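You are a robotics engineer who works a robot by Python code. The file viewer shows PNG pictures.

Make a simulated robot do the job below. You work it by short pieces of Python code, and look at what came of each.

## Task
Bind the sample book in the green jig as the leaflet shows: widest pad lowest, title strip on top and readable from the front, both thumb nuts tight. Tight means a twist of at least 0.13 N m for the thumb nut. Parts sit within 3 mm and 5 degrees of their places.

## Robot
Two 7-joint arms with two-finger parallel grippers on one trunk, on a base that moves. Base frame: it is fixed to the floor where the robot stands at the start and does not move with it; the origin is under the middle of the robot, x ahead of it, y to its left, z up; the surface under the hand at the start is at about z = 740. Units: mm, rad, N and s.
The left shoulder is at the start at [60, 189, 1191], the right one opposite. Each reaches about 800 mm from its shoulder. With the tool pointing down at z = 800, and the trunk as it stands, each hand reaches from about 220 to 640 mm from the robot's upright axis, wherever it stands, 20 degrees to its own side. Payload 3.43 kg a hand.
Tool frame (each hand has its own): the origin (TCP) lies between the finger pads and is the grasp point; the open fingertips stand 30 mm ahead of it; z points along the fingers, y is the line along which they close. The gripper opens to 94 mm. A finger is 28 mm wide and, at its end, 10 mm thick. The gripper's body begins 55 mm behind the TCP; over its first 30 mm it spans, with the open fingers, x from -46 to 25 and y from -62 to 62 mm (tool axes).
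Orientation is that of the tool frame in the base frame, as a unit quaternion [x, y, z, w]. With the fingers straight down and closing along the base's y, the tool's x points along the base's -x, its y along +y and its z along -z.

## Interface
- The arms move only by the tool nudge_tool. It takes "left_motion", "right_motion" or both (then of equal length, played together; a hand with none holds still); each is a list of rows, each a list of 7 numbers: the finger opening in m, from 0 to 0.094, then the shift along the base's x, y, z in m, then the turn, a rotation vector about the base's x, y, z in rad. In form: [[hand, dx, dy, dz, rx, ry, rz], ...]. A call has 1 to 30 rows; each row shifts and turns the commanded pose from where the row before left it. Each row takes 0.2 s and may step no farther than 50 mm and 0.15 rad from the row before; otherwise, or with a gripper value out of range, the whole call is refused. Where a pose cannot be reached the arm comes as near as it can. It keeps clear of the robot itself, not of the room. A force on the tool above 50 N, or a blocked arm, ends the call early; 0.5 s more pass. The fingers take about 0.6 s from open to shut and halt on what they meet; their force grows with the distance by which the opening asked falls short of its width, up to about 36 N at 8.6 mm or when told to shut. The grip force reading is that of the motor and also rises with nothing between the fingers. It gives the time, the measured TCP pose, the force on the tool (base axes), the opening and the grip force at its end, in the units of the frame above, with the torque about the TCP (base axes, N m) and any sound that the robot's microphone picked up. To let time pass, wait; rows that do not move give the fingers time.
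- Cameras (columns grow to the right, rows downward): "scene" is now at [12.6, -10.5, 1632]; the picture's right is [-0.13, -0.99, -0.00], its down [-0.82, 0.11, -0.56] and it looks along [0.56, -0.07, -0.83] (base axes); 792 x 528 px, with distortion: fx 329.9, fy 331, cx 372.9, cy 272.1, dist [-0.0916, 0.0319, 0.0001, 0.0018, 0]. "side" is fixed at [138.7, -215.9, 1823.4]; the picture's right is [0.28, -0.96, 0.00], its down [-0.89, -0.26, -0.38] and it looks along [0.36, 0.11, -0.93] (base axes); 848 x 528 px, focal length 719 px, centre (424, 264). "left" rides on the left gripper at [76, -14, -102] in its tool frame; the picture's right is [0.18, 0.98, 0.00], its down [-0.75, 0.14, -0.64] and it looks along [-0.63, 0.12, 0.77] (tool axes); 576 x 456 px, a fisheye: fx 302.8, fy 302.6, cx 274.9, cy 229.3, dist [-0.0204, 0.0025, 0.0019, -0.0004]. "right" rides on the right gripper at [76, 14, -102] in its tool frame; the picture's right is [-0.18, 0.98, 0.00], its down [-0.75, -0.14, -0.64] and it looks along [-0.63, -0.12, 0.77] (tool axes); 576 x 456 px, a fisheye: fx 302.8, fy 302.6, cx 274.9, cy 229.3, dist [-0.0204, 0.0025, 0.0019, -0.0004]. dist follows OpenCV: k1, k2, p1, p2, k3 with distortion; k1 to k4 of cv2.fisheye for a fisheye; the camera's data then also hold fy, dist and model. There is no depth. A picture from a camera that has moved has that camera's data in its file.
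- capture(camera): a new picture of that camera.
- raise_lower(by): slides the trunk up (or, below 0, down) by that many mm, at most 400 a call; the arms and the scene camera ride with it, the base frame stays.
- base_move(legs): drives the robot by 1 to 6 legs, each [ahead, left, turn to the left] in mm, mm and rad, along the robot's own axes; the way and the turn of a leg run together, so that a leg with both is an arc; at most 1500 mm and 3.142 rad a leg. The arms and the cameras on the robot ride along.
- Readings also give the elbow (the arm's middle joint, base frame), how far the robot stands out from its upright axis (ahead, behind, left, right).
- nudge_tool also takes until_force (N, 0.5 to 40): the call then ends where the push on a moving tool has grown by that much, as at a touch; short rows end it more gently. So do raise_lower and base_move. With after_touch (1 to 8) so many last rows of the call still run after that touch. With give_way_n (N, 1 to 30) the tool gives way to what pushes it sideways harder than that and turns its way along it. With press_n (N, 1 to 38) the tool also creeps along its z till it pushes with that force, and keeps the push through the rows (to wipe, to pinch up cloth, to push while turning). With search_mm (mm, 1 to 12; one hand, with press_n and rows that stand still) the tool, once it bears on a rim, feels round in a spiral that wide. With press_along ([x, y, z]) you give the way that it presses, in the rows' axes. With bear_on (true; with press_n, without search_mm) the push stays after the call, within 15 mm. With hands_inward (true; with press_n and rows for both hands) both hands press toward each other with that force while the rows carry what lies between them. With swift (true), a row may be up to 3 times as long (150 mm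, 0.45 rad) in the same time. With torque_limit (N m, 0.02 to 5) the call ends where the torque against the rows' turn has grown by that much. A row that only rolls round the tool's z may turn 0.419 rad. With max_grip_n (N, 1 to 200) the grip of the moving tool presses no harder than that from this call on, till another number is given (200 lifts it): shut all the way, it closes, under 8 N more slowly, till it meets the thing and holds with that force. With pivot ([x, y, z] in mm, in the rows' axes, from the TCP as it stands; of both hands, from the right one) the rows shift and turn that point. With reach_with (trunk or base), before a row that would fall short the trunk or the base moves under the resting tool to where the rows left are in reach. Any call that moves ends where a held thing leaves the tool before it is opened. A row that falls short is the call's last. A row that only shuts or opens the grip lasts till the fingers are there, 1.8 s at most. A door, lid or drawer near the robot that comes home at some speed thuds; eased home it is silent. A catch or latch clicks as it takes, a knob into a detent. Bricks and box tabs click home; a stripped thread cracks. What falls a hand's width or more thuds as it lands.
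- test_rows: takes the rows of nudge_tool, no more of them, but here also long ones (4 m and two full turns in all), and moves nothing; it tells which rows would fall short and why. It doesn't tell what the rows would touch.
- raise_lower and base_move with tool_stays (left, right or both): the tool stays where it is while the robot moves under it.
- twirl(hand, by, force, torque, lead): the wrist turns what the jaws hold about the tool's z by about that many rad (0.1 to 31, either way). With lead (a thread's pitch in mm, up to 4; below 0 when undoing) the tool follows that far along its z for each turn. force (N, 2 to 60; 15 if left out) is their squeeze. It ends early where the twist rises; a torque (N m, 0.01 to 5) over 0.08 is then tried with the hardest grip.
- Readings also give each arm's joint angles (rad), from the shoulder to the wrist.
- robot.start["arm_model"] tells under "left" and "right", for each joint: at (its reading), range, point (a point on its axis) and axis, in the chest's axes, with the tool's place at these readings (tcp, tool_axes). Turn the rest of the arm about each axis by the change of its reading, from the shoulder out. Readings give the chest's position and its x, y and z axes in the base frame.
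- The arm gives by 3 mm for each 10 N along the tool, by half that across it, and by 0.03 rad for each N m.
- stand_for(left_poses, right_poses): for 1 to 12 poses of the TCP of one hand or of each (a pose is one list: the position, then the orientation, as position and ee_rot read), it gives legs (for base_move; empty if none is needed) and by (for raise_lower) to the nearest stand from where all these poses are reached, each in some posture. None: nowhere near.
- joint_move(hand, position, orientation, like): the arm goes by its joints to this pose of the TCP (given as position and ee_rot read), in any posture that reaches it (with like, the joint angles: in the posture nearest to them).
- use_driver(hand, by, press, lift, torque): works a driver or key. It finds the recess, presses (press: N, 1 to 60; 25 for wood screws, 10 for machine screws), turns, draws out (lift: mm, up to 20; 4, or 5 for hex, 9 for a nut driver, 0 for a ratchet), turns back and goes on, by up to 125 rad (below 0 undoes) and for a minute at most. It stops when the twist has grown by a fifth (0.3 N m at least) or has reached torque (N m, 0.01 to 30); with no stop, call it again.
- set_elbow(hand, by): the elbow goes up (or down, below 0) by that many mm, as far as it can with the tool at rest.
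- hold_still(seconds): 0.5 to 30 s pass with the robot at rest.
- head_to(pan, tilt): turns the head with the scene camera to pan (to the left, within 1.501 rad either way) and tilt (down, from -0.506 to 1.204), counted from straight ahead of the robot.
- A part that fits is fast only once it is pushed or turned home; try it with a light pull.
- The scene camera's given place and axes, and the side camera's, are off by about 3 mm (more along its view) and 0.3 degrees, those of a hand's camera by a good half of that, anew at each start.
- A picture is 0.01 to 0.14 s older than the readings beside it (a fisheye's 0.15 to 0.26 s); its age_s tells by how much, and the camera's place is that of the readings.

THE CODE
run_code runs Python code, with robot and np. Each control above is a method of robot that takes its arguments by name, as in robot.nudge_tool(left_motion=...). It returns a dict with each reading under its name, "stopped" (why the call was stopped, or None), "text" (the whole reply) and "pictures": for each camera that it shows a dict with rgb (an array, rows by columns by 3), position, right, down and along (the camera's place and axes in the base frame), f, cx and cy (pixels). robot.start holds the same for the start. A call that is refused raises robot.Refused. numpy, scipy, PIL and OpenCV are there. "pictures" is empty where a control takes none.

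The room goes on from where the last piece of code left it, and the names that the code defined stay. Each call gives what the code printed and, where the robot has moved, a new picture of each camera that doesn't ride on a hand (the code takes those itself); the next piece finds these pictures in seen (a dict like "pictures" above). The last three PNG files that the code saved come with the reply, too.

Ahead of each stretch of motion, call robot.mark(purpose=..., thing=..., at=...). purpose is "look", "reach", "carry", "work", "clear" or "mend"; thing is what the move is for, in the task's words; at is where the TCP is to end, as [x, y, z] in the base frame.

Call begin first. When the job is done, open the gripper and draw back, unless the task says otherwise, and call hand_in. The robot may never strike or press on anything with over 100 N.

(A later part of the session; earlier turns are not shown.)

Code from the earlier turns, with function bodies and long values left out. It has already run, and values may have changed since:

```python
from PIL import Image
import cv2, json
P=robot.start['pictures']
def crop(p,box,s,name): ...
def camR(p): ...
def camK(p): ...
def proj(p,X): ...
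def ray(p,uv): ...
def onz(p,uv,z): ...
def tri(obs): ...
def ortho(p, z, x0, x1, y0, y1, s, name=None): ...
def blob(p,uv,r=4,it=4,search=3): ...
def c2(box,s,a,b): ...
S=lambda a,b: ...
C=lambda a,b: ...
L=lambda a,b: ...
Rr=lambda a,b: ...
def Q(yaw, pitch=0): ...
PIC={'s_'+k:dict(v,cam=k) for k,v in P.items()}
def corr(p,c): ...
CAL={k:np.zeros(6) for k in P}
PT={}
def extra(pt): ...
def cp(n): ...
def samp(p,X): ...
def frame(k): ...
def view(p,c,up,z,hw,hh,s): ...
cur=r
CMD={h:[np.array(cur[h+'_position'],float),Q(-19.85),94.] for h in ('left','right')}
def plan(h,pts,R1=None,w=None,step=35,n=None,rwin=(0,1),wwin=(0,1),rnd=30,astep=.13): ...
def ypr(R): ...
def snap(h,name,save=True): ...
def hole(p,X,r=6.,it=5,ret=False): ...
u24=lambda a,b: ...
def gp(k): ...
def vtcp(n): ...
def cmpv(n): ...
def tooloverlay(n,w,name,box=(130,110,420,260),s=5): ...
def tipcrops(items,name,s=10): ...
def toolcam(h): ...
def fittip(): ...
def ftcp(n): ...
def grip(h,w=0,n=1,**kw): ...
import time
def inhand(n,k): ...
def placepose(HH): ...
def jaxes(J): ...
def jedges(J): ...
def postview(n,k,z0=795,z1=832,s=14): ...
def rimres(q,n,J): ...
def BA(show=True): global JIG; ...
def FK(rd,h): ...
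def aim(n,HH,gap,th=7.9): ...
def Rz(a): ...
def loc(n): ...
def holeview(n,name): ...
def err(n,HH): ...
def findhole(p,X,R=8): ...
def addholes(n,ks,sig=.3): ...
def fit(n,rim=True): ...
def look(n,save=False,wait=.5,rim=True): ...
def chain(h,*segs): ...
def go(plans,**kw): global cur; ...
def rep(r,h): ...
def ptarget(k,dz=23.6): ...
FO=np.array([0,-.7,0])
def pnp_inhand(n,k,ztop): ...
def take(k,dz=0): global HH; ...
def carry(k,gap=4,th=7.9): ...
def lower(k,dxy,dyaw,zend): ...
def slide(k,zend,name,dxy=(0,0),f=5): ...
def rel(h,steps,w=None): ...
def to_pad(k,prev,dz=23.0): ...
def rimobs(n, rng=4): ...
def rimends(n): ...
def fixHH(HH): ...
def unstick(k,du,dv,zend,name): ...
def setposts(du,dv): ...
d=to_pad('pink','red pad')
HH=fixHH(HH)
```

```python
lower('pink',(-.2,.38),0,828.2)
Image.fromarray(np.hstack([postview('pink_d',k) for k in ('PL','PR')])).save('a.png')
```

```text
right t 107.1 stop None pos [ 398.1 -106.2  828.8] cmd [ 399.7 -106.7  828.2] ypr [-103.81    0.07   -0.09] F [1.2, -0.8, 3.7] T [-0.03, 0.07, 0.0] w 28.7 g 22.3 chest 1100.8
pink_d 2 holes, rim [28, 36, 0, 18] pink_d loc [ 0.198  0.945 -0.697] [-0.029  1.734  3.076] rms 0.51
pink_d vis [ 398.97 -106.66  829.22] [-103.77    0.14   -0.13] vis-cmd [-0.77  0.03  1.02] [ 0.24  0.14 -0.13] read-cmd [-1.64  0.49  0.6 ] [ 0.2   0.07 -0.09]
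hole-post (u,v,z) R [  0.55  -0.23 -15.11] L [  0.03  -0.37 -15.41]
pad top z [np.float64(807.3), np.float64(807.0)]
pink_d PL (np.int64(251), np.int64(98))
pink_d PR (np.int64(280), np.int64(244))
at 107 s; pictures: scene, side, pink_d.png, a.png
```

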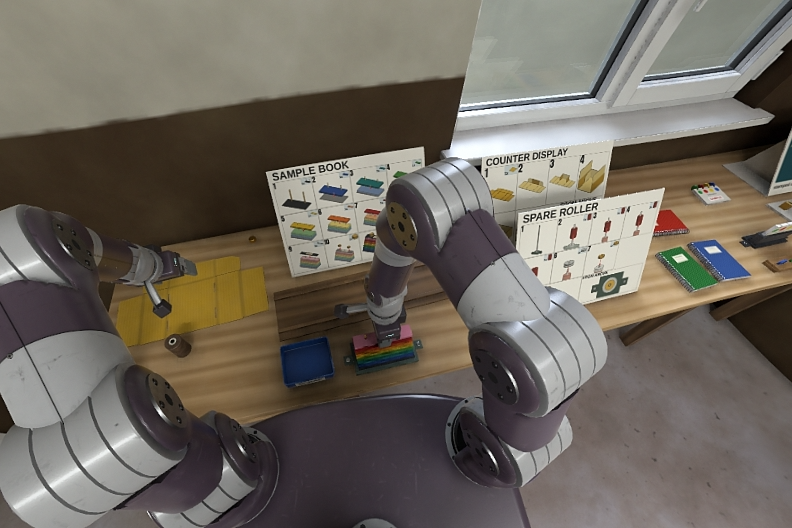

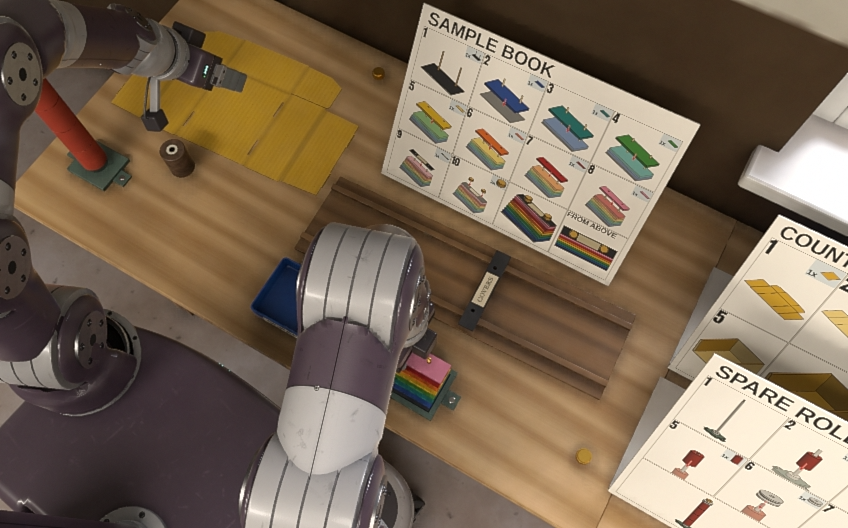

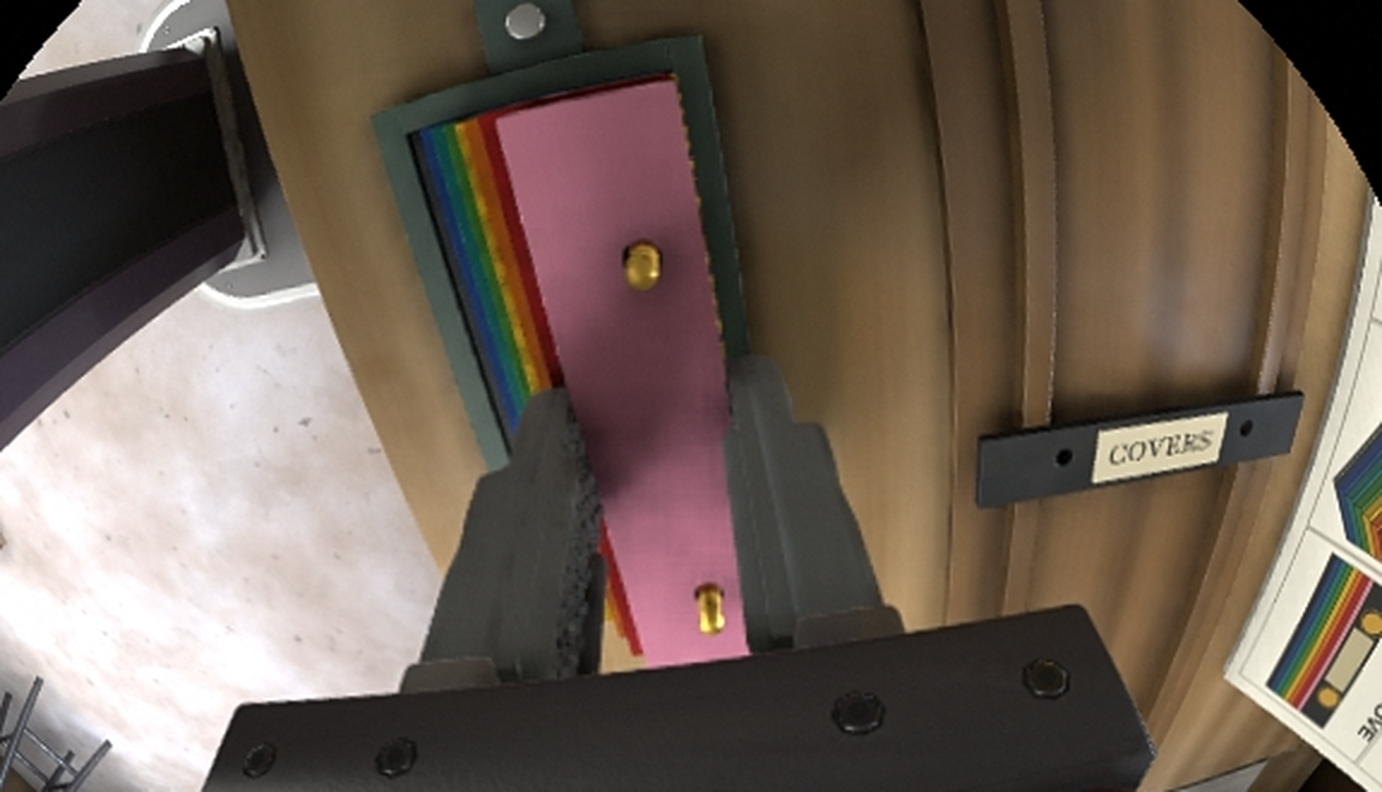

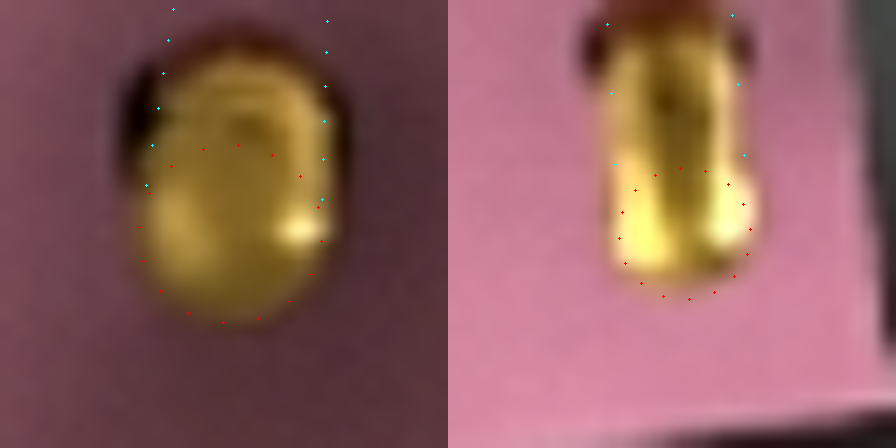

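```python
setposts(-.7,.5)
ROFF=np.array([-.7,1.3,-.4]); JOFF=np.array([-.65,.4,.3]); JYAW=.2
d=to_pad('title','pink pad',dz=25.2)
assert np.abs(d).max()<3.5
take('title',float(d[2]*.6)); HH=fixHH(fixHH(HH)); print(HH); carry('title',gap=5,th=4.)
```

```text
right t 108.2 stop None pos [ 398.5 -107.5  829.7] cmd [ 399.7 -106.7  830.2] ypr [-103.81   -0.09   -0.07] F [0.8, -0.2, 0.1] T [-0.03, 0.0, -0.01] w 38.0 g 0.0 chest 1100.8
18 every row is in reach
right t 112.3 stop None pos [ 539.5 -196.   781.7] cmd [ 541.7 -195.7  781.9] ypr [-11.36   0.35   0.08] F [-0.6, -0.3, 0.3] T [-0.01, 0.01, -0.04] w 38.0 g 0.1 chest 1101.3
title_a 2 holes, rim [0, 0, 0, 0] title_a loc [-0.277 -0.058  1.52 ] [-0.262  1.386  0.138] rms 0.48
title_a vis [ 540.07 -195.18  781.22] [-11.51   0.38  -0.  ] vis-cmd [-1.6   0.5  -0.72] [-0.01  0.38 -0.  ] read-cmd [-2.17 -0.32 -0.24] [0.14 0.35 0.08]
to target [0.897 0.804 0.322]
right t 113.0 stop None pos [ 539.7 -195.9  782.1] cmd [ 541.7 -195.7  782.1] ypr [-11.36   0.47   0.07] F [-0.1, 0.0, -0.3] T [0.0, -0.02, 0.0] w 24.9 g 23.7 chest 1101.3
title_g 0 holes, rim [0, 0, 0, 0] title_g loc [0. 0. 0.] [0. 0. 0.] rms 0.0
title_g vis [ 540.65 -194.65  782.17] [-11.42   0.5   -0.02] vis-cmd [-1.02  1.03  0.04] [ 0.08  0.5  -0.02] read-cmd [-1.97 -0.22 -0.03] [0.14 0.47 0.07]
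in hand [array([-42.075,   1.112,  25.459]), array([39.   ,  1.063, 26.204])] 81.0792400786722
[array([-40.941,   1.23 ,  24.236]), array([39.354,  1.181, 24.974])]
16 every row is in reach
right t 116.5 stop None pos [ 401.2 -106.8  854.4] cmd [ 402.4 -106.5  854.2] ypr [-103.97    0.02    0.16] F [0.8, 1.0, -0.1] T [0.03, 0.02, 0.02] w 24.9 g 23.1 chest 1101.3
title_j 0 holes, rim [33, 41, 0, 18] title_j loc [-0.307  1.799 -1.8  ] [0.772 3.824 0.817] rms 0.48
title_j vis [ 400.88 -105.96  857.54] [-103.99   -0.03   -0.14] vis-cmd [-1.5   0.56  3.36] [ 0.07 -0.03 -0.14] read-cmd [-1.17 -0.28  0.22] [0.09 0.02 0.16]
in hand now [None, None]
hole-post (u,v,z) R [ 0.22 -1.02 10.96] L [-0.1  -0.84 10.15]
(array([ 0.845, -0.164, -3.055]), np.float64(0.1275028712340429))
at 117 s; pictures: scene, side, title_a.png, title_j.png, a.png
```

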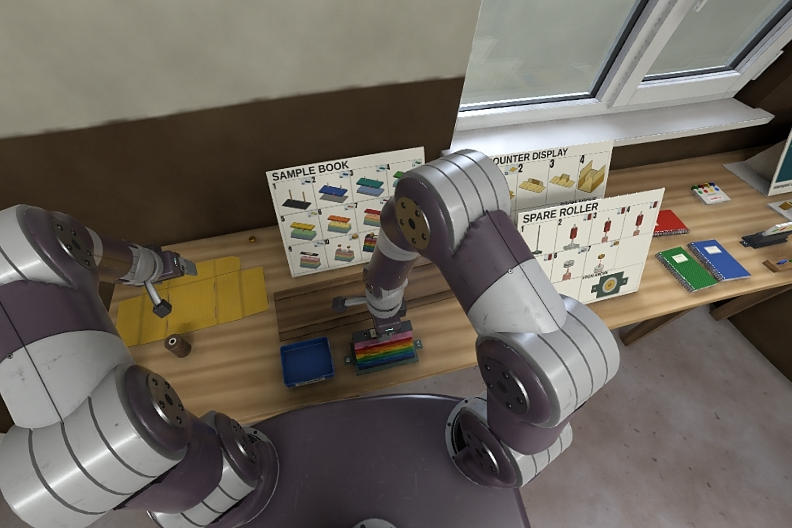

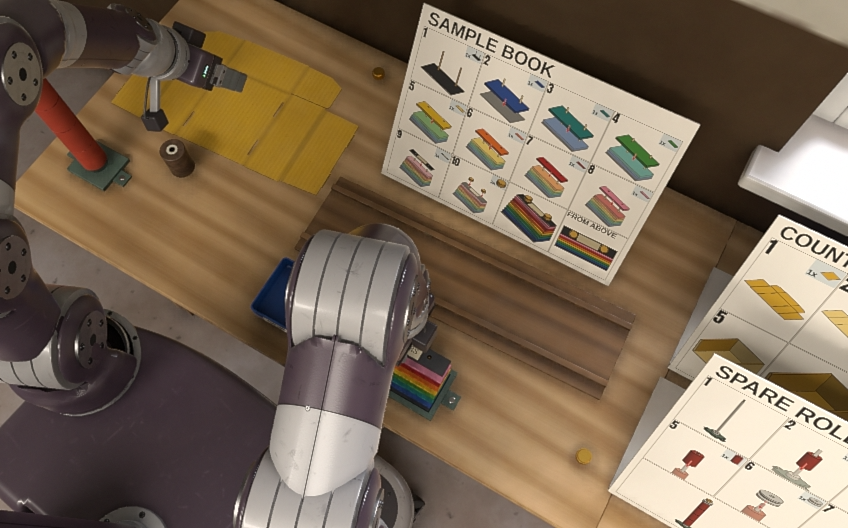

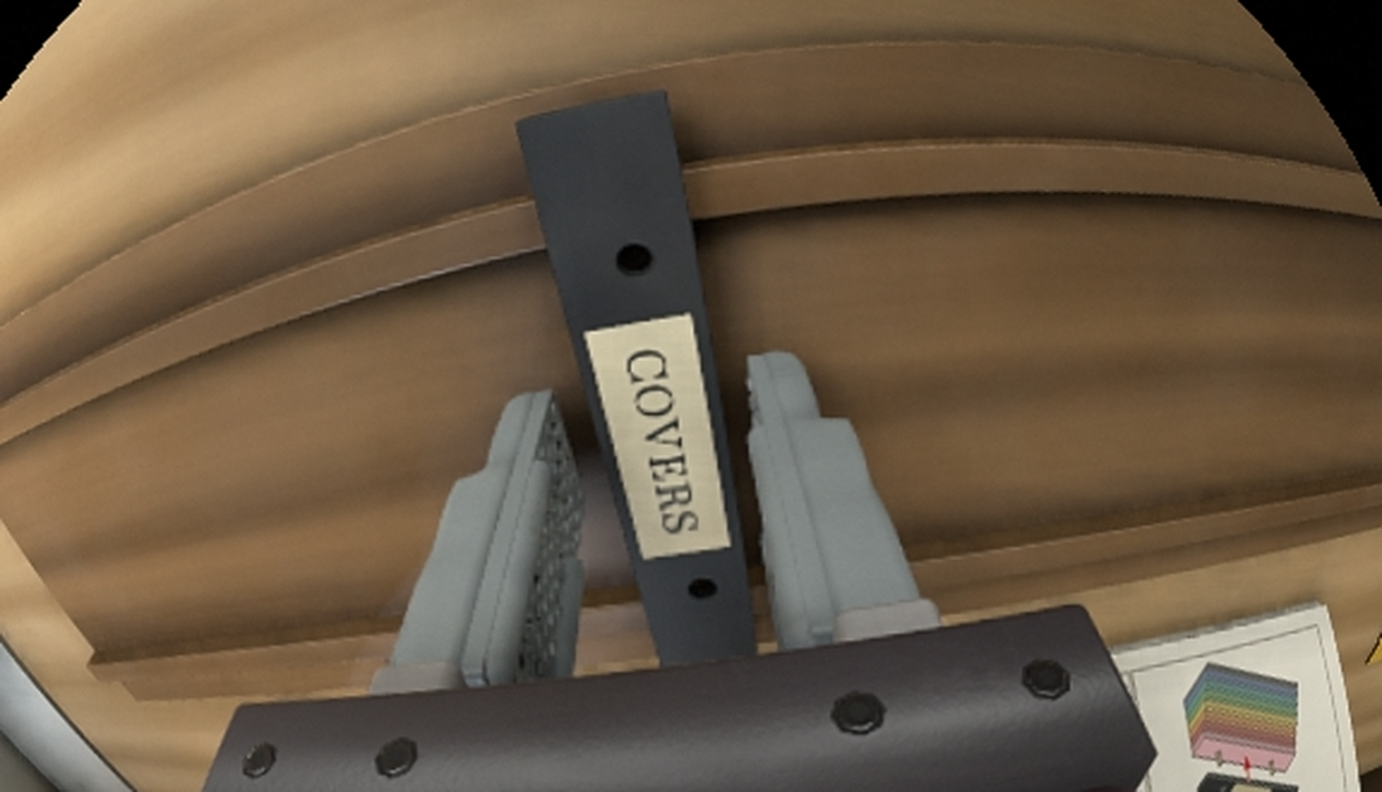

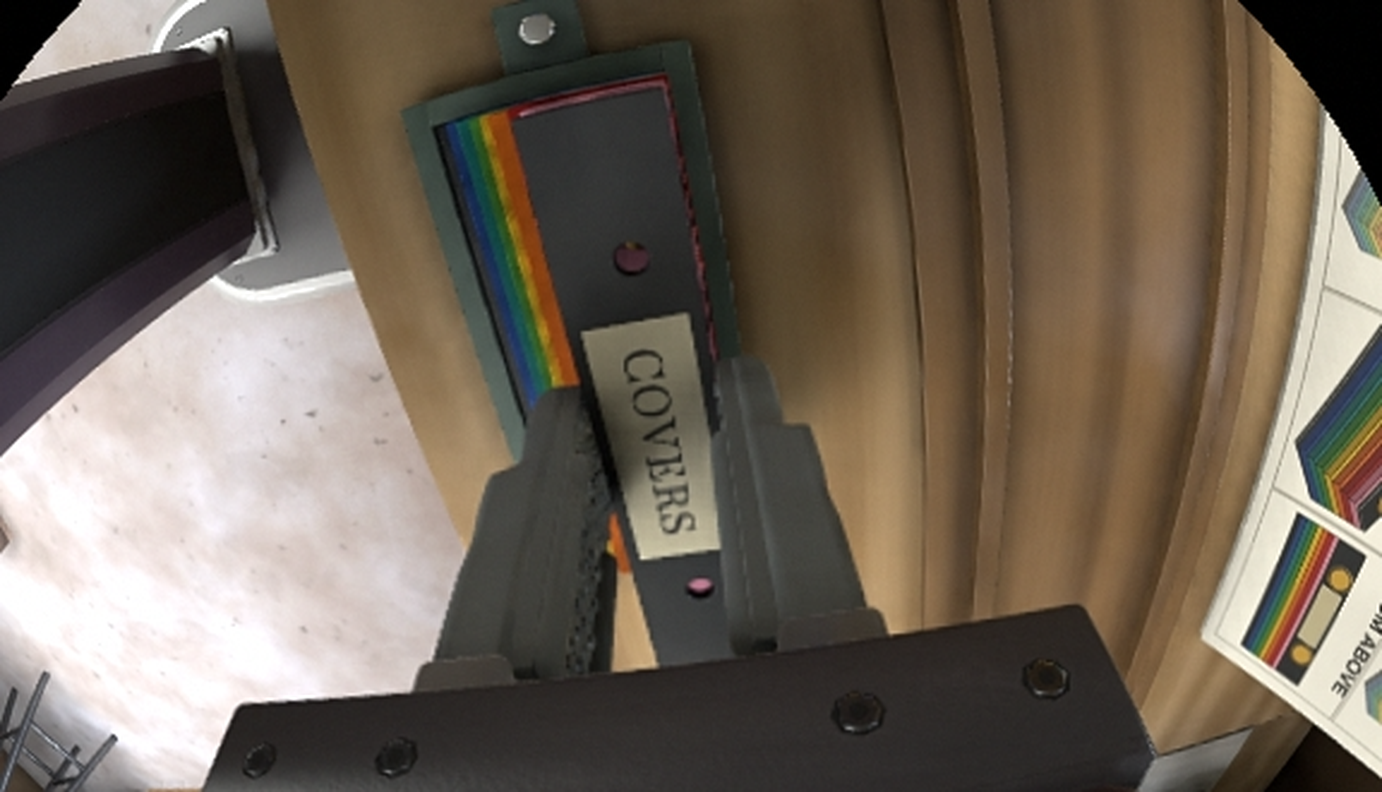

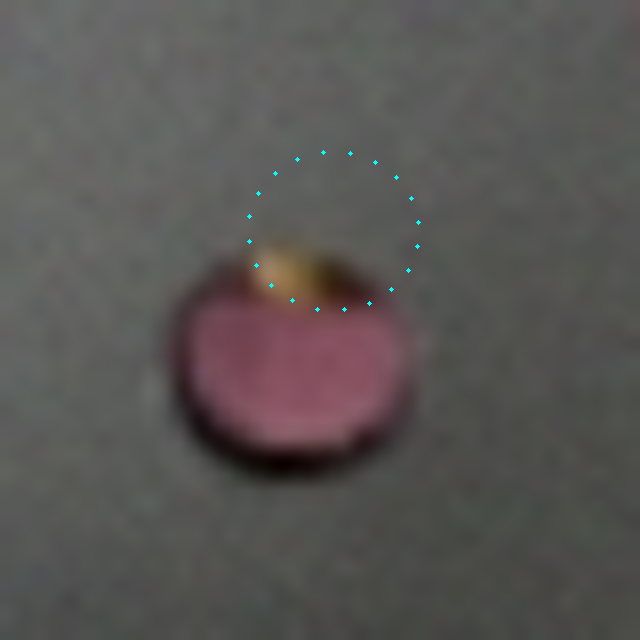

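```python
lower('title',(.45,-.05),.05,835.0)
Image.fromarray(np.hstack([postview('title_d',k) for k in ('PL','PR')])).save('a.png')
```

```text
right t 118.7 stop stopped in row 7 (right hand): the force on the tool changed by as much as was asked; the commanded pose now lies on the row's line, as far along as the tool got pos [ 400.6 -106.4  837. ] cmd [ 402.8 -106.6  835.8] ypr [-103.97    0.04    0.32] F [0.5, -0.1, 0.2] T [0.01, 0.01, 0.02] w 24.9 g 23.7 chest 1101.3
title_d 0 holes, rim [29, 38, 0, 18] title_d loc [-0.137 -0.616  0.12 ] [-0.119 -2.594  2.494] rms 0.49
title_d vis [ 401.28 -105.86  836.8 ] [-103.82   -0.      0.19] vis-cmd [-1.55  0.72  1.  ] [ 0.19 -0.    0.19] read-cmd [-2.22  0.17  1.2 ] [0.04 0.04 0.32]
hole-post (u,v,z) R [ 0.01 -0.37 -9.79] L [ -0.32  -0.43 -10.56]
pad top z [np.float64(812.6), np.float64(811.8)]
title_d PL (np.int64(247), np.int64(96))
title_d PR (np.int64(276), np.int64(236))
at 119 s; pictures: scene, side, title_d.png, a.png
```

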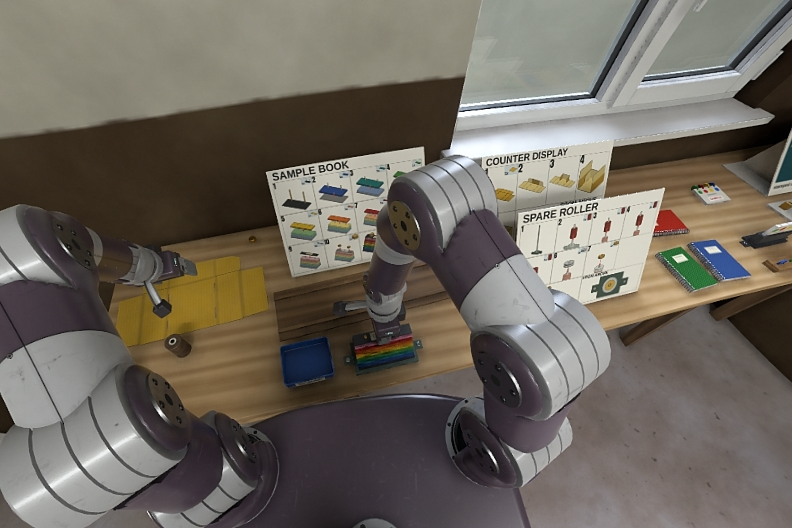

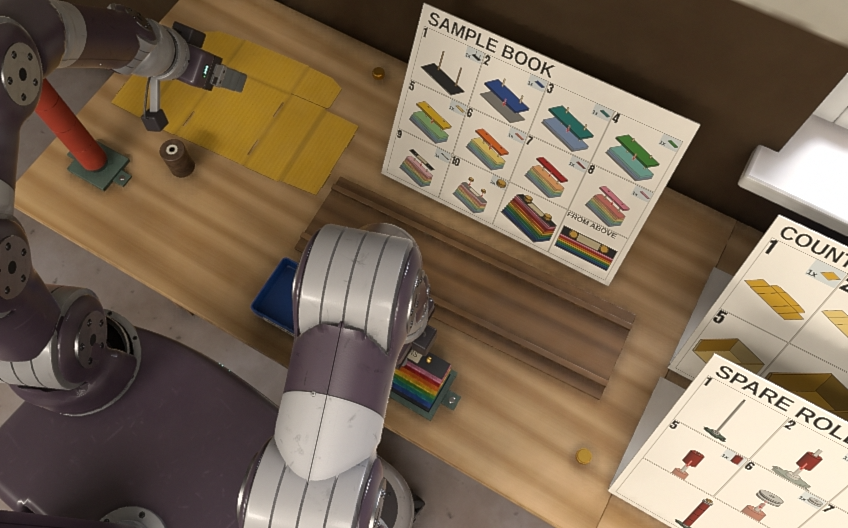

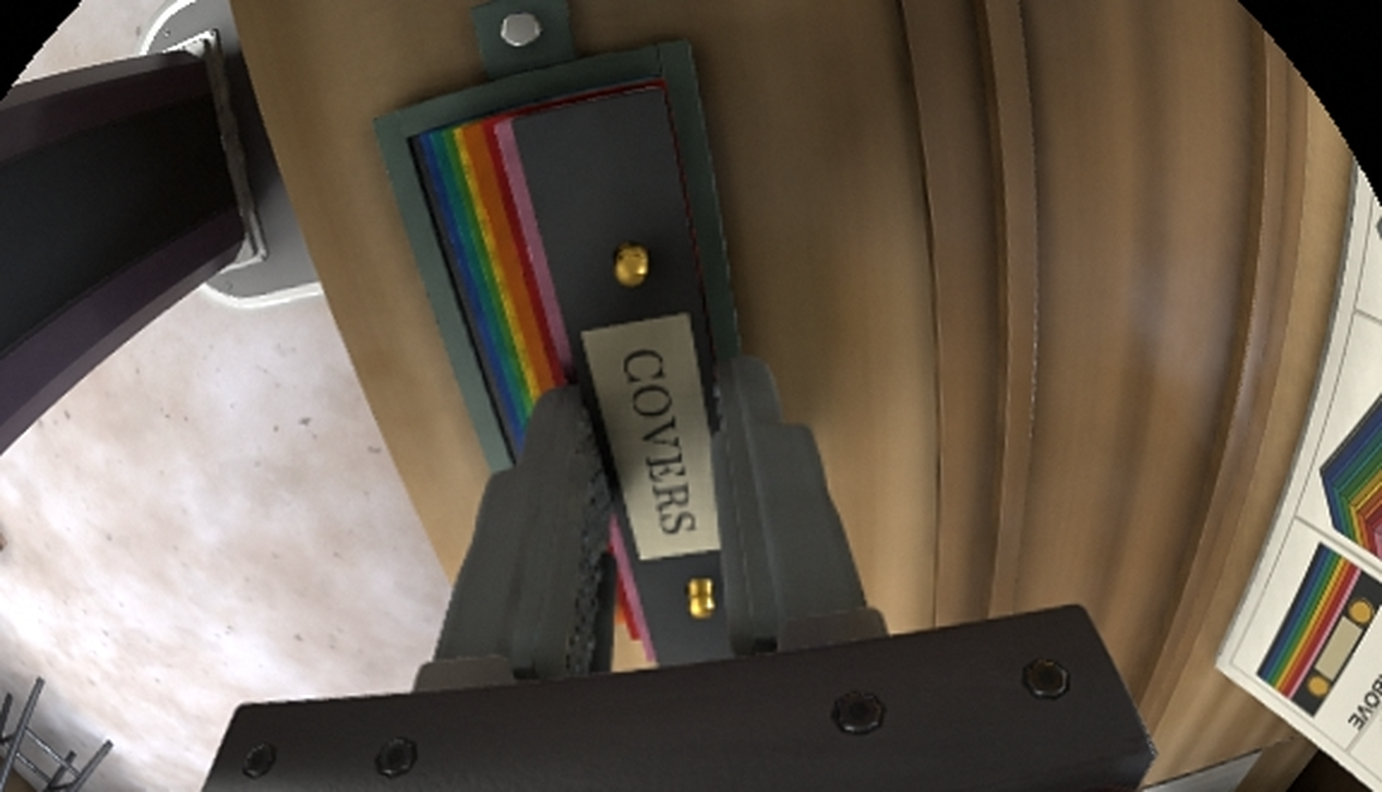

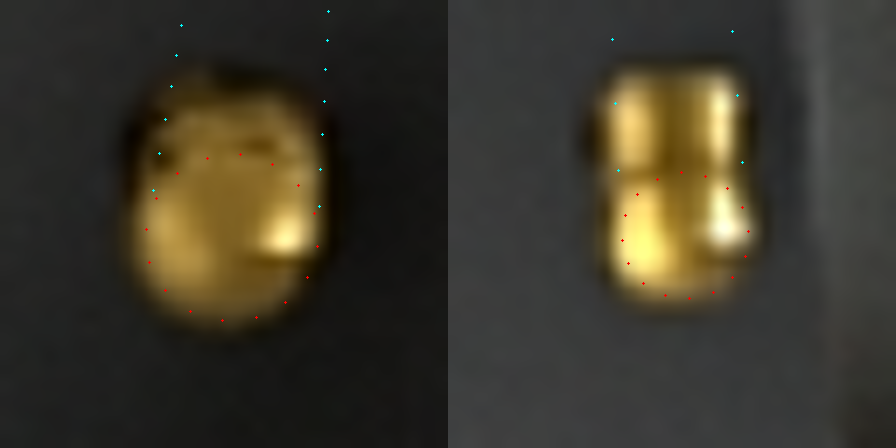

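```python
sd=corr(seen['side'],CAL['side'])
bl=tri([(cp('s_right'),c2((0,0),2,597,168)),(cp('b_right'),c2((0,0),2,662,284)),(cp('r1'),u24(42,272)),(sd,(610,492))]); print(bl)
tl=tri([(sd,(716,355)),(cp('s_scene'),(541,253)),(cp('b_scene'),(518,210))]); print(tl)
print(onz(cp('r1'),[u24(50,274),u24(220,589)],740), onz(cp('green_a'),[u24(104,2),u24(272,491)],740))
d=tl[0]-bl[0]; d[2]=0; d/=np.linalg.norm(d); print(d,np.cross(d,PT['nut1']-bl[0])[2],PT['nut1'],PT['nut2'])
crop(PIC['r1'],(30,95,80,145),14,'a.png'); crop(PIC['l1'],(143,113,183,153),16,'b.png'); crop(P['side'],(110,110,280,270),6,'c.png')
```

```text
(array([ 296.648, -440.652,  745.248]), [np.float64(0.954010783438026), np.float64(1.3777689841710454), np.float64(1.081888866526702), np.float64(2.974833860208217)])
(array([ 442.414, -477.156, 1008.054]), [np.float64(1.0293395608352907), np.float64(3.5826615718405583), np.float64(4.249638794659487)])
[[ 299.589 -440.946  740.   ]
 [ 483.142 -487.325  740.   ]] [[ 353.109 -453.181  740.   ]
 [ 484.004 -486.732  740.   ]]
[ 0.97  -0.243  0.   ] 51.92090662588864 [ 334.151 -396.519  748.899] [892.709  91.706 752.724]
at 119 s; pictures: a.png, b.png, c.png
```

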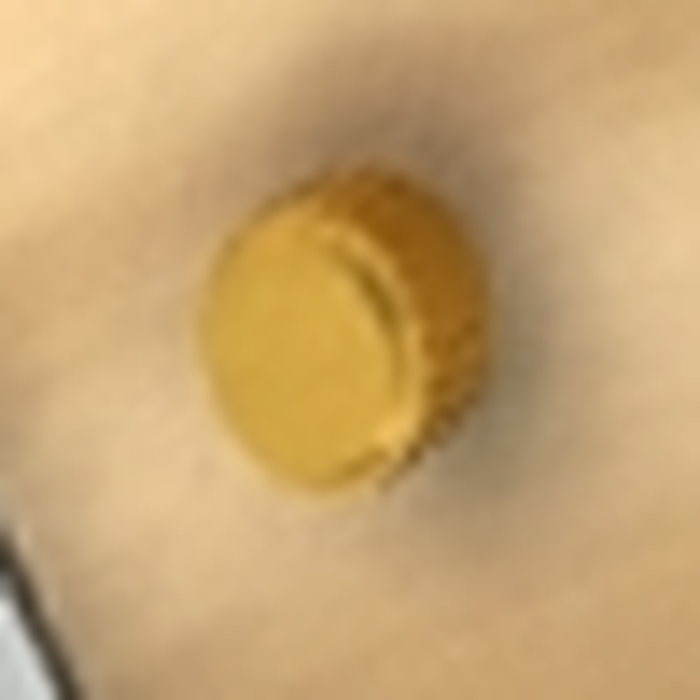

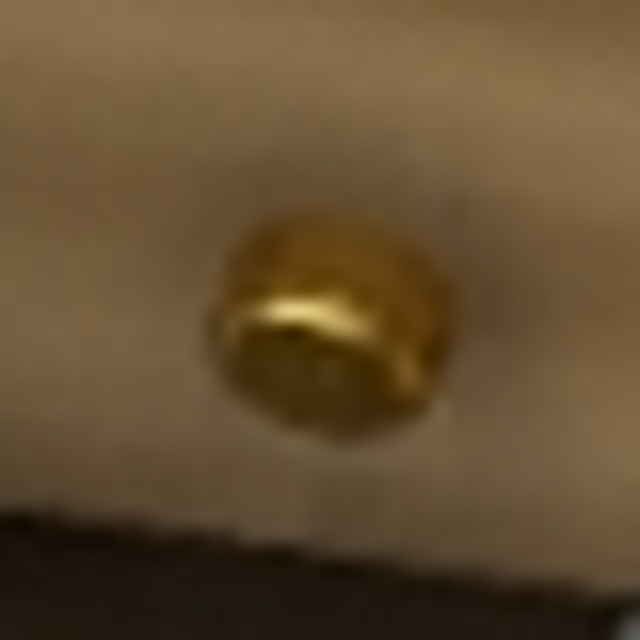

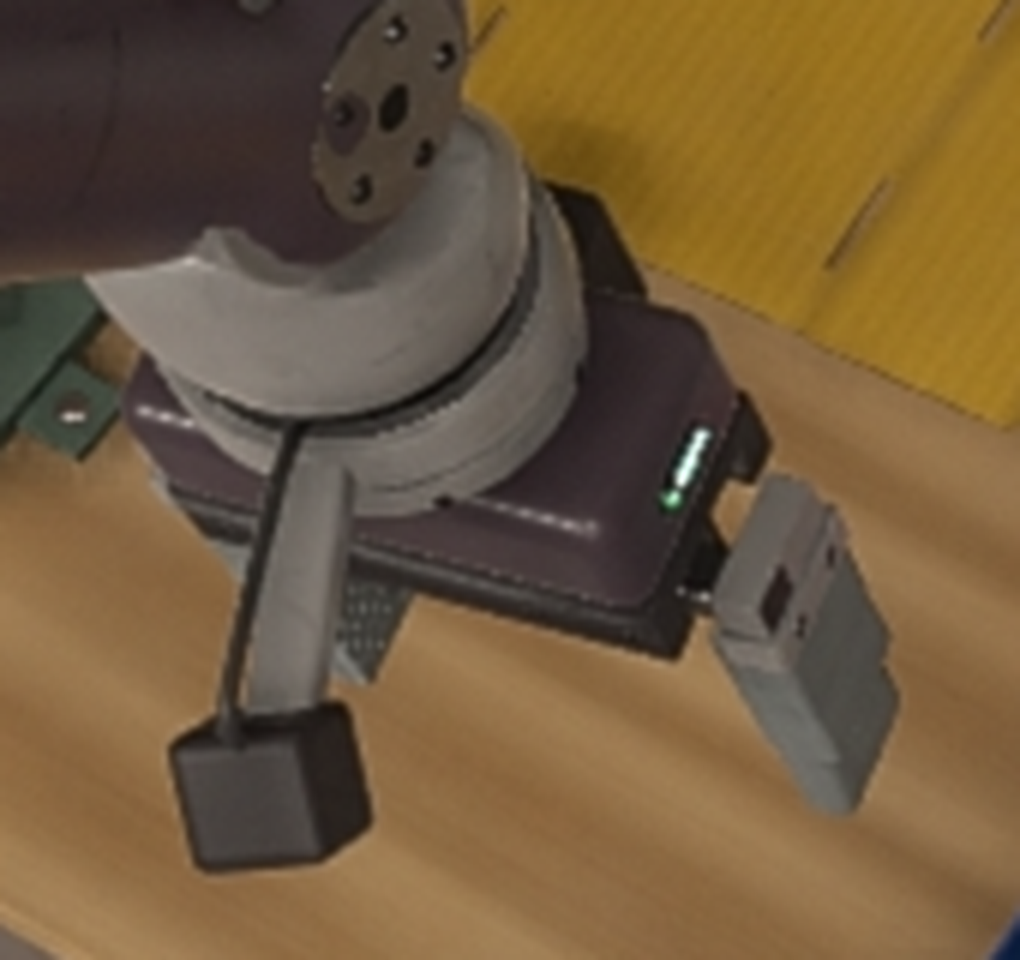

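```python
p0=CMD['right'][0].copy(); wo=38
robot.mark(purpose='clear',thing='title strip',at=[float(p0[0]),float(p0[1]),865])
go({'right':([[wo/1000,0,0,0,0,0,0],[wo/1000,0,0,.002,0,0,0]],[p0+[0,0,2],CMD['right'][1],wo])})
assert cur['right_width']>35
look('title_rel',True,.2)
X=np.array([334.2,-396.5,800])-CMD['right'][1].apply(FO)-JOFF
pl=plan('right',[np.r_[p0[:2],876],[350,-330,855],X],rnd=22,step=42); print(len(pl[0]),robot.test_rows(right_motion=pl[0])['text']); print(np.cumsum(np.array(pl[0])[:,1:4],0)[:4]*1000+CMD['right'][0])
```

```text
right t 119.8 stop None pos [ 400.9 -106.5  838.9] cmd [ 402.8 -106.6  837.8] ypr [-103.97   -0.07    0.09] F [0.8, 0.3, 0.5] T [-0.03, -0.02, 0.0] w 38.0 g 0.1 chest 1100.2
title_rel 0 holes, rim [30, 35, 0, 18] title_rel loc [-0.019 -0.928  0.959] [-0.263 -1.522 -0.747] rms 0.44
title_rel vis [ 401.61 -105.52  838.13] [-103.89   -0.05    0.17] vis-cmd [-1.21  1.05  0.33] [ 0.12 -0.05  0.17] read-cmd [-1.92  0.07  1.1 ] [ 0.04 -0.07  0.09]
10 every row is in reach
[[ 402.822 -106.583  857.08 ]
 [ 396.362 -133.909  873.431]
 [ 387.526 -171.279  869.918]
 [ 378.691 -208.649  866.406]]
at 120 s; pictures: scene, side, title_rel.png
```

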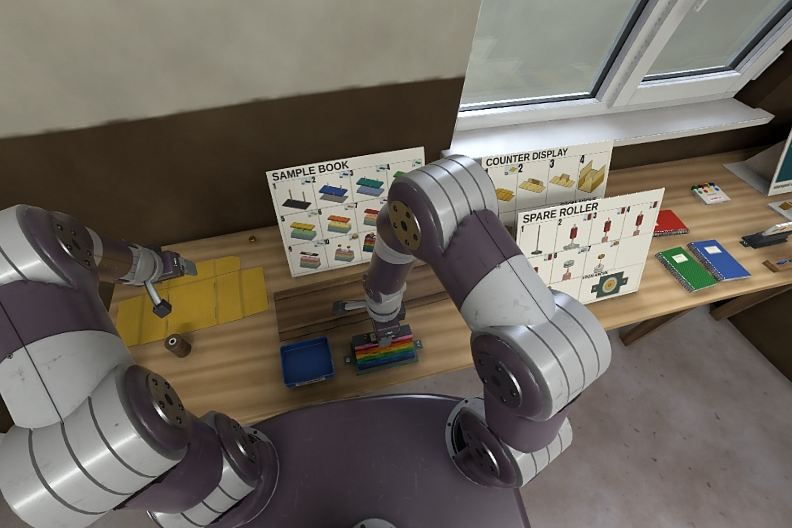

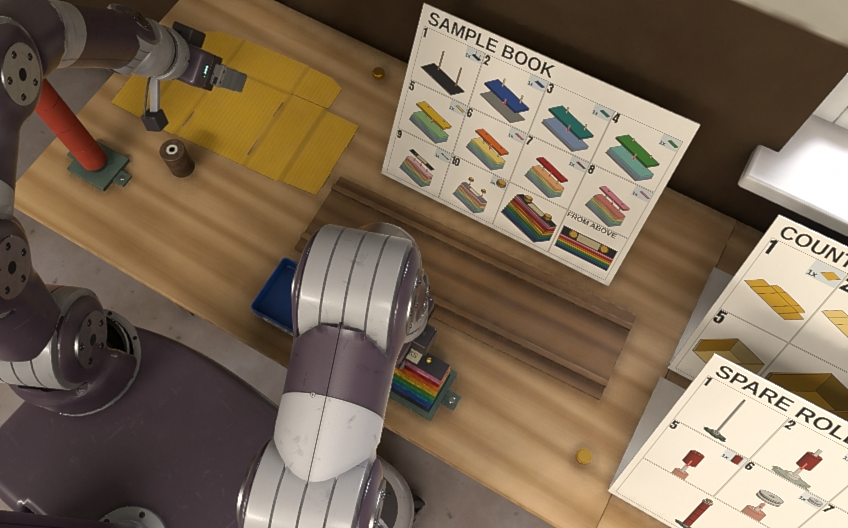

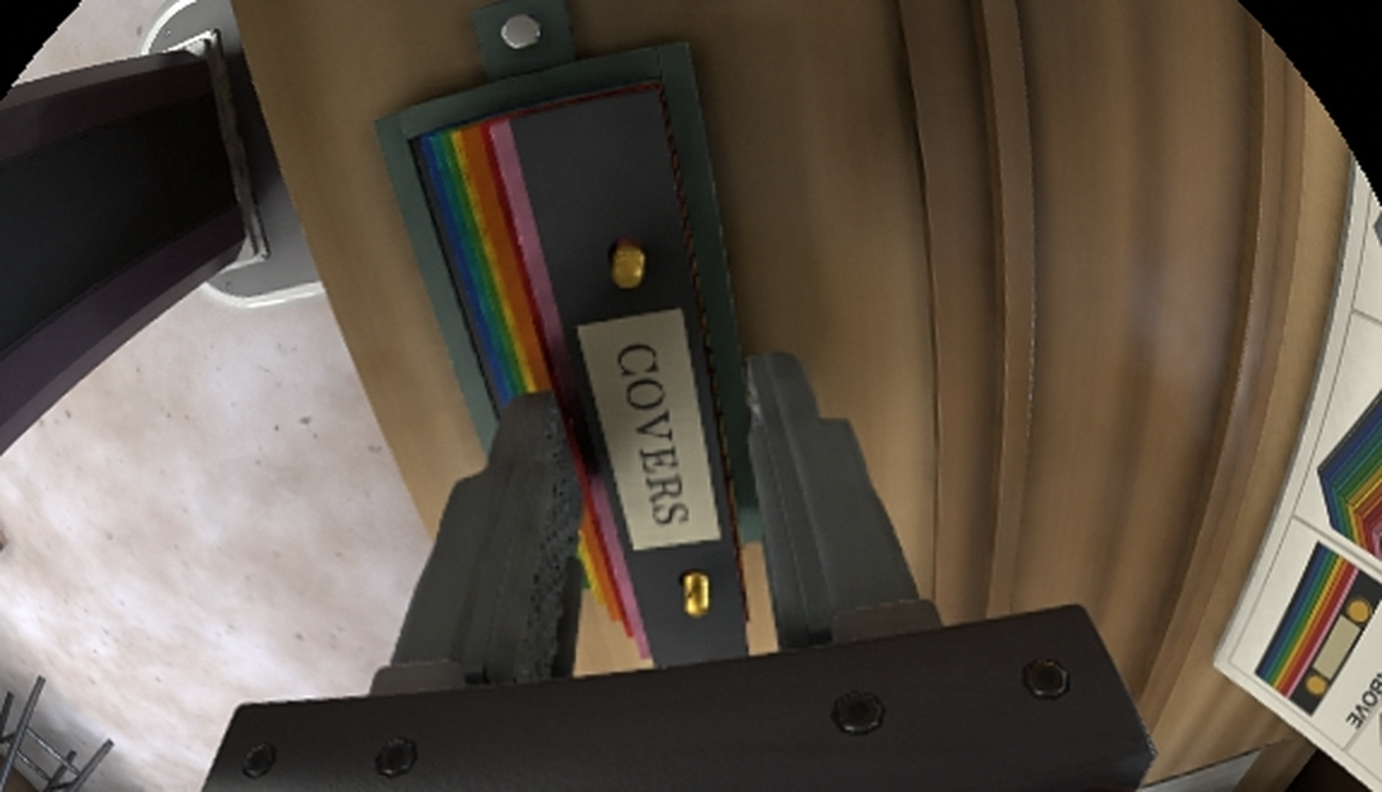

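```python
Image.fromarray(np.hstack([postview('title_rel',k) for k in ('PL','PR')])).save('a.png')
robot.mark(purpose='reach',thing='thumb nut',at=[334,-397,772])
go({'right':pl}); time.sleep(.5); snap('right','n1_a'); cmpv('n1_a')
uv=proj(cp('n1_a'),PT['nut1'])[0]; print(uv); b=(int(uv[0])-40,int(uv[1])-45); crop(PIC['n1_a'],(b[0],b[1],b[0]+80,b[1]+80),10,'b.png'); print(b)
```

```text
title_rel PL (np.int64(247), np.int64(97))
title_rel PR (np.int64(276), np.int64(235))
right t 122.8 stop None pos [ 336.1 -397.2  800.1] cmd [ 335.5 -397.1  799.7] ypr [-103.81    0.07   -0.09] F [-0.2, -0.2, -0.6] T [-0.03, -0.03, 0.01] w 38.0 g 0.0 chest 1101.2
n1_a vis [ 336.15 -396.9   799.52] [-103.84    0.09   -0.04] vis-cmd [ 0.62  0.17 -0.18] [ 0.17  0.09 -0.04] read-cmd [ 0.57 -0.13  0.4 ] [ 0.2   0.07 -0.09]
[272.653 161.27 ]
(232, 116)
at 123 s; pictures: scene, side, a.png, n1_a.png, b.png
```

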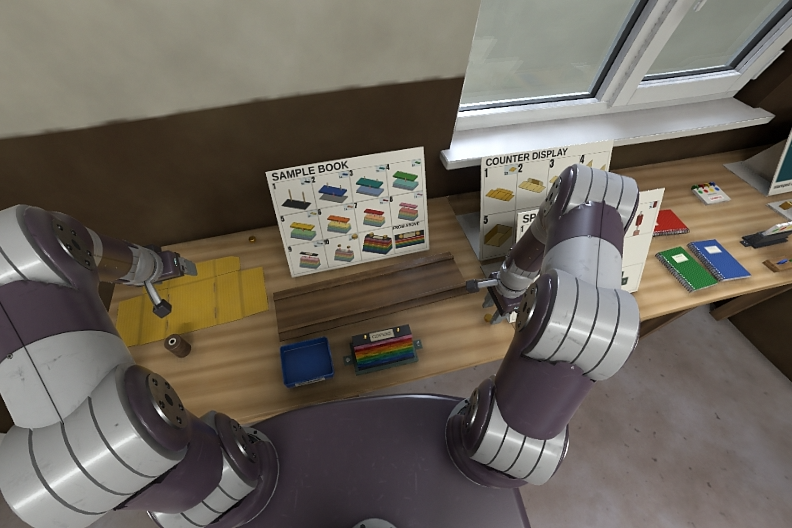

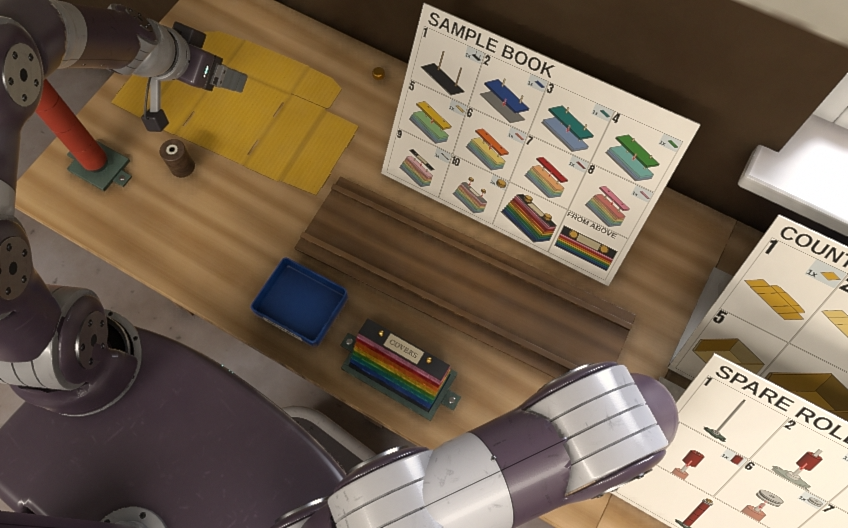

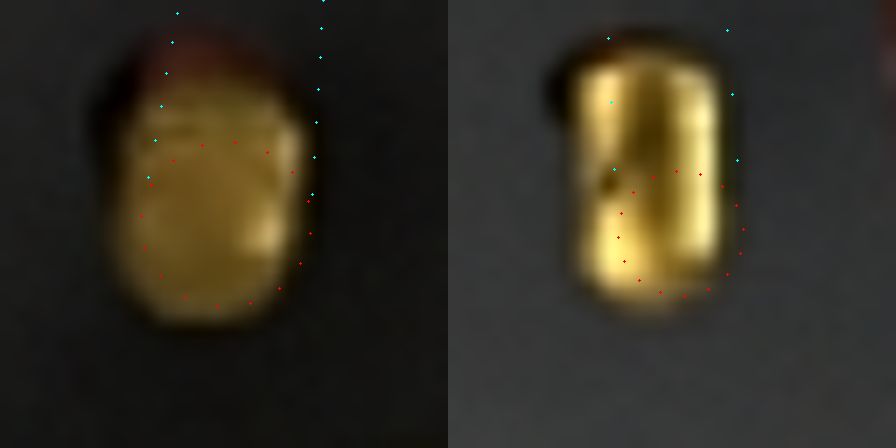

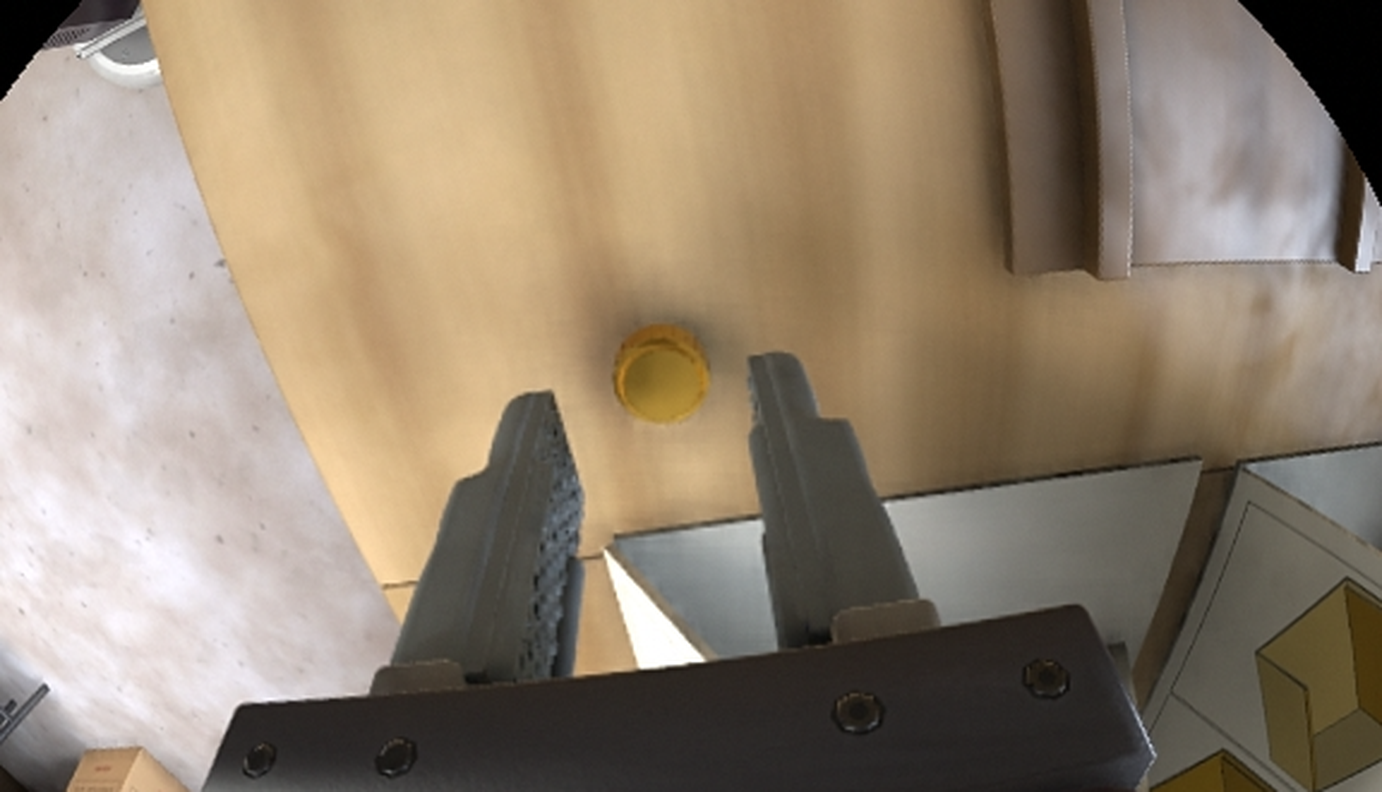

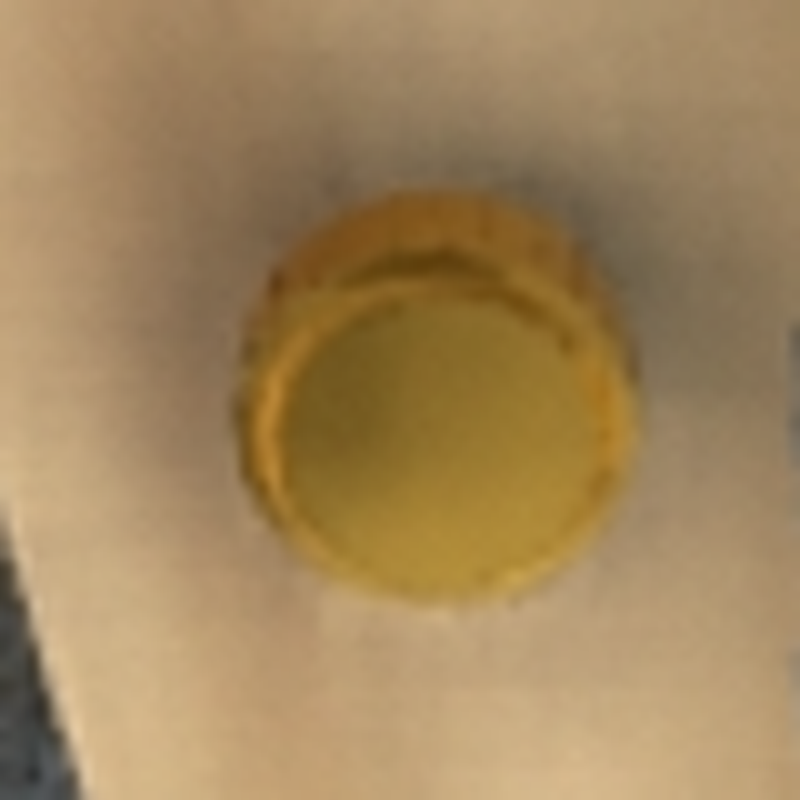

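```python
top=tri([(cp('n1_a'),c2((232,116),10,437,446)),(cp('r1'),c2((30,95),14,298,360)),(cp('s_right'),c2((300,0),5,177,537)),(cp('s_side'),S(1204,1037)[1])]); print(top)
print('leaflet base corner',tri([(cp('n1_a'),u24(1200,458)),(cp('r1'),u24(220,589)),(cp('green_a'),u24(272,491))]))
print('card corner',tri([(cp('orange_a'),u24(1122,408)),(cp('pink_a'),u24(1289,423)),(cp('teal_a'),u24(1123,439)),(cp('b_left'),c2((0,0),2,677,276))][1:]))
z=top[0][2]; e=onz(cp('n1_a'),[c2((232,116),10,236,420),c2((232,116),10,641,415)],z-2); print(e,np.linalg.norm(e[0]-e[1]))
cn=onz(cp('n1_a'),[c2((232,116),10,437,446)],z)[0]
for zz in (736,738,740,742): print(zz,np.linalg.norm((onz(cp('n1_a'),[c2((232,116),10,435,187)],zz)[0]-cn)[:2]))
X,R=vtcp('n1_a'); print(cn,R.inv().apply(cn-X))
```

```text
(array([ 334.493, -396.69 ,  750.235]), [np.float64(1.643445653194922), np.float64(1.1476251937346529), np.float64(0.04117608343367487), np.float64(1.0585386901519998)])
leaflet base corner (array([ 480.758, -478.874,  747.044]), [np.float64(0.8088391423963297), np.float64(0.7972836251075698), np.float64(1.0772359244698424)])
card corner (array([635.735, 123.008, 736.14 ]), [np.float64(0.1209991872681176), np.float64(0.35351138026596135), np.float64(0.338235133099622)])
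[[ 326.091 -390.593  748.235]
 [ 346.853 -399.608  748.235]] 22.63474232559279
736 9.942895956700008
738 10.740584473794861
740 11.538283472869363
742 12.335990920492174
[ 336.044 -395.86   750.235] [ 0.914 -0.314 49.29 ]
at 123 s; pictures: none, as the robot has not moved
```

```python
X,R=vtcp('n1_a'); d=R.apply([.9,.3,0])+[0,0,-27.6]
r=go({'right':plan('right',CMD['right'][0]+d,step=6)},until_force=4)
assert not r['stopped']
time.sleep(.3); snap('right','n1_b'); cmpv('n1_b')
def nutview(n,C_,h='right',s=10,H_=12,axis=(0,0,1)):
    tc=dict(toolcam(h),rgb=PIC[n]['rgb']); uv=proj(tc,C_)[0]; b=(int(uv[0])-40,int(uv[1])-45); print(n,b)
    im=cv2.resize(tc['rgb'][b[1]:b[1]+80,b[0]:b[0]+80],None,fx=s,fy=s,interpolation=cv2.INTER_CUBIC)
    ax=np.array(axis,float); e2=np.array([0,1.,0]); e1=np.cross(e2,ax)
    for rad,dz,col in ((9,0,(255,0,0)),(11,1.5,(0,0,255)),(11,H_,(0,255,255))):
        for a in np.linspace(0,2*np.pi,32,endpoint=False):
            q=(proj(tc,C_+rad*(np.cos(a)*e1+np.sin(a)*e2)+dz*ax)[0]-b+.5)*s-.5; cv2.circle(im,tuple(np.round(q).astype(int)),2,col,-1)
    return im
Image.fromarray(nutview('n1_b',np.array([0,-.7,21.8]))).save('a.png')
```

```text
right t 124.4 stop None pos [ 334.5 -395.1  773.1] cmd [ 336.  -396.3  772.1] ypr [-103.81    0.14   -0.18] F [0.5, 0.1, -0.5] T [0.0, -0.02, -0.01] w 38.0 g 0.1 chest 1101.2
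n1_b vis [ 335.34 -395.7   772.38] [-103.91    0.21   -0.14] vis-cmd [-0.7   0.57  0.28] [ 0.1   0.21 -0.14] read-cmd [-1.54  1.17  1.  ] [ 0.2   0.14 -0.18]
n1_b (234, 142)
at 124 s; pictures: scene, side, n1_b.png, a.png
```

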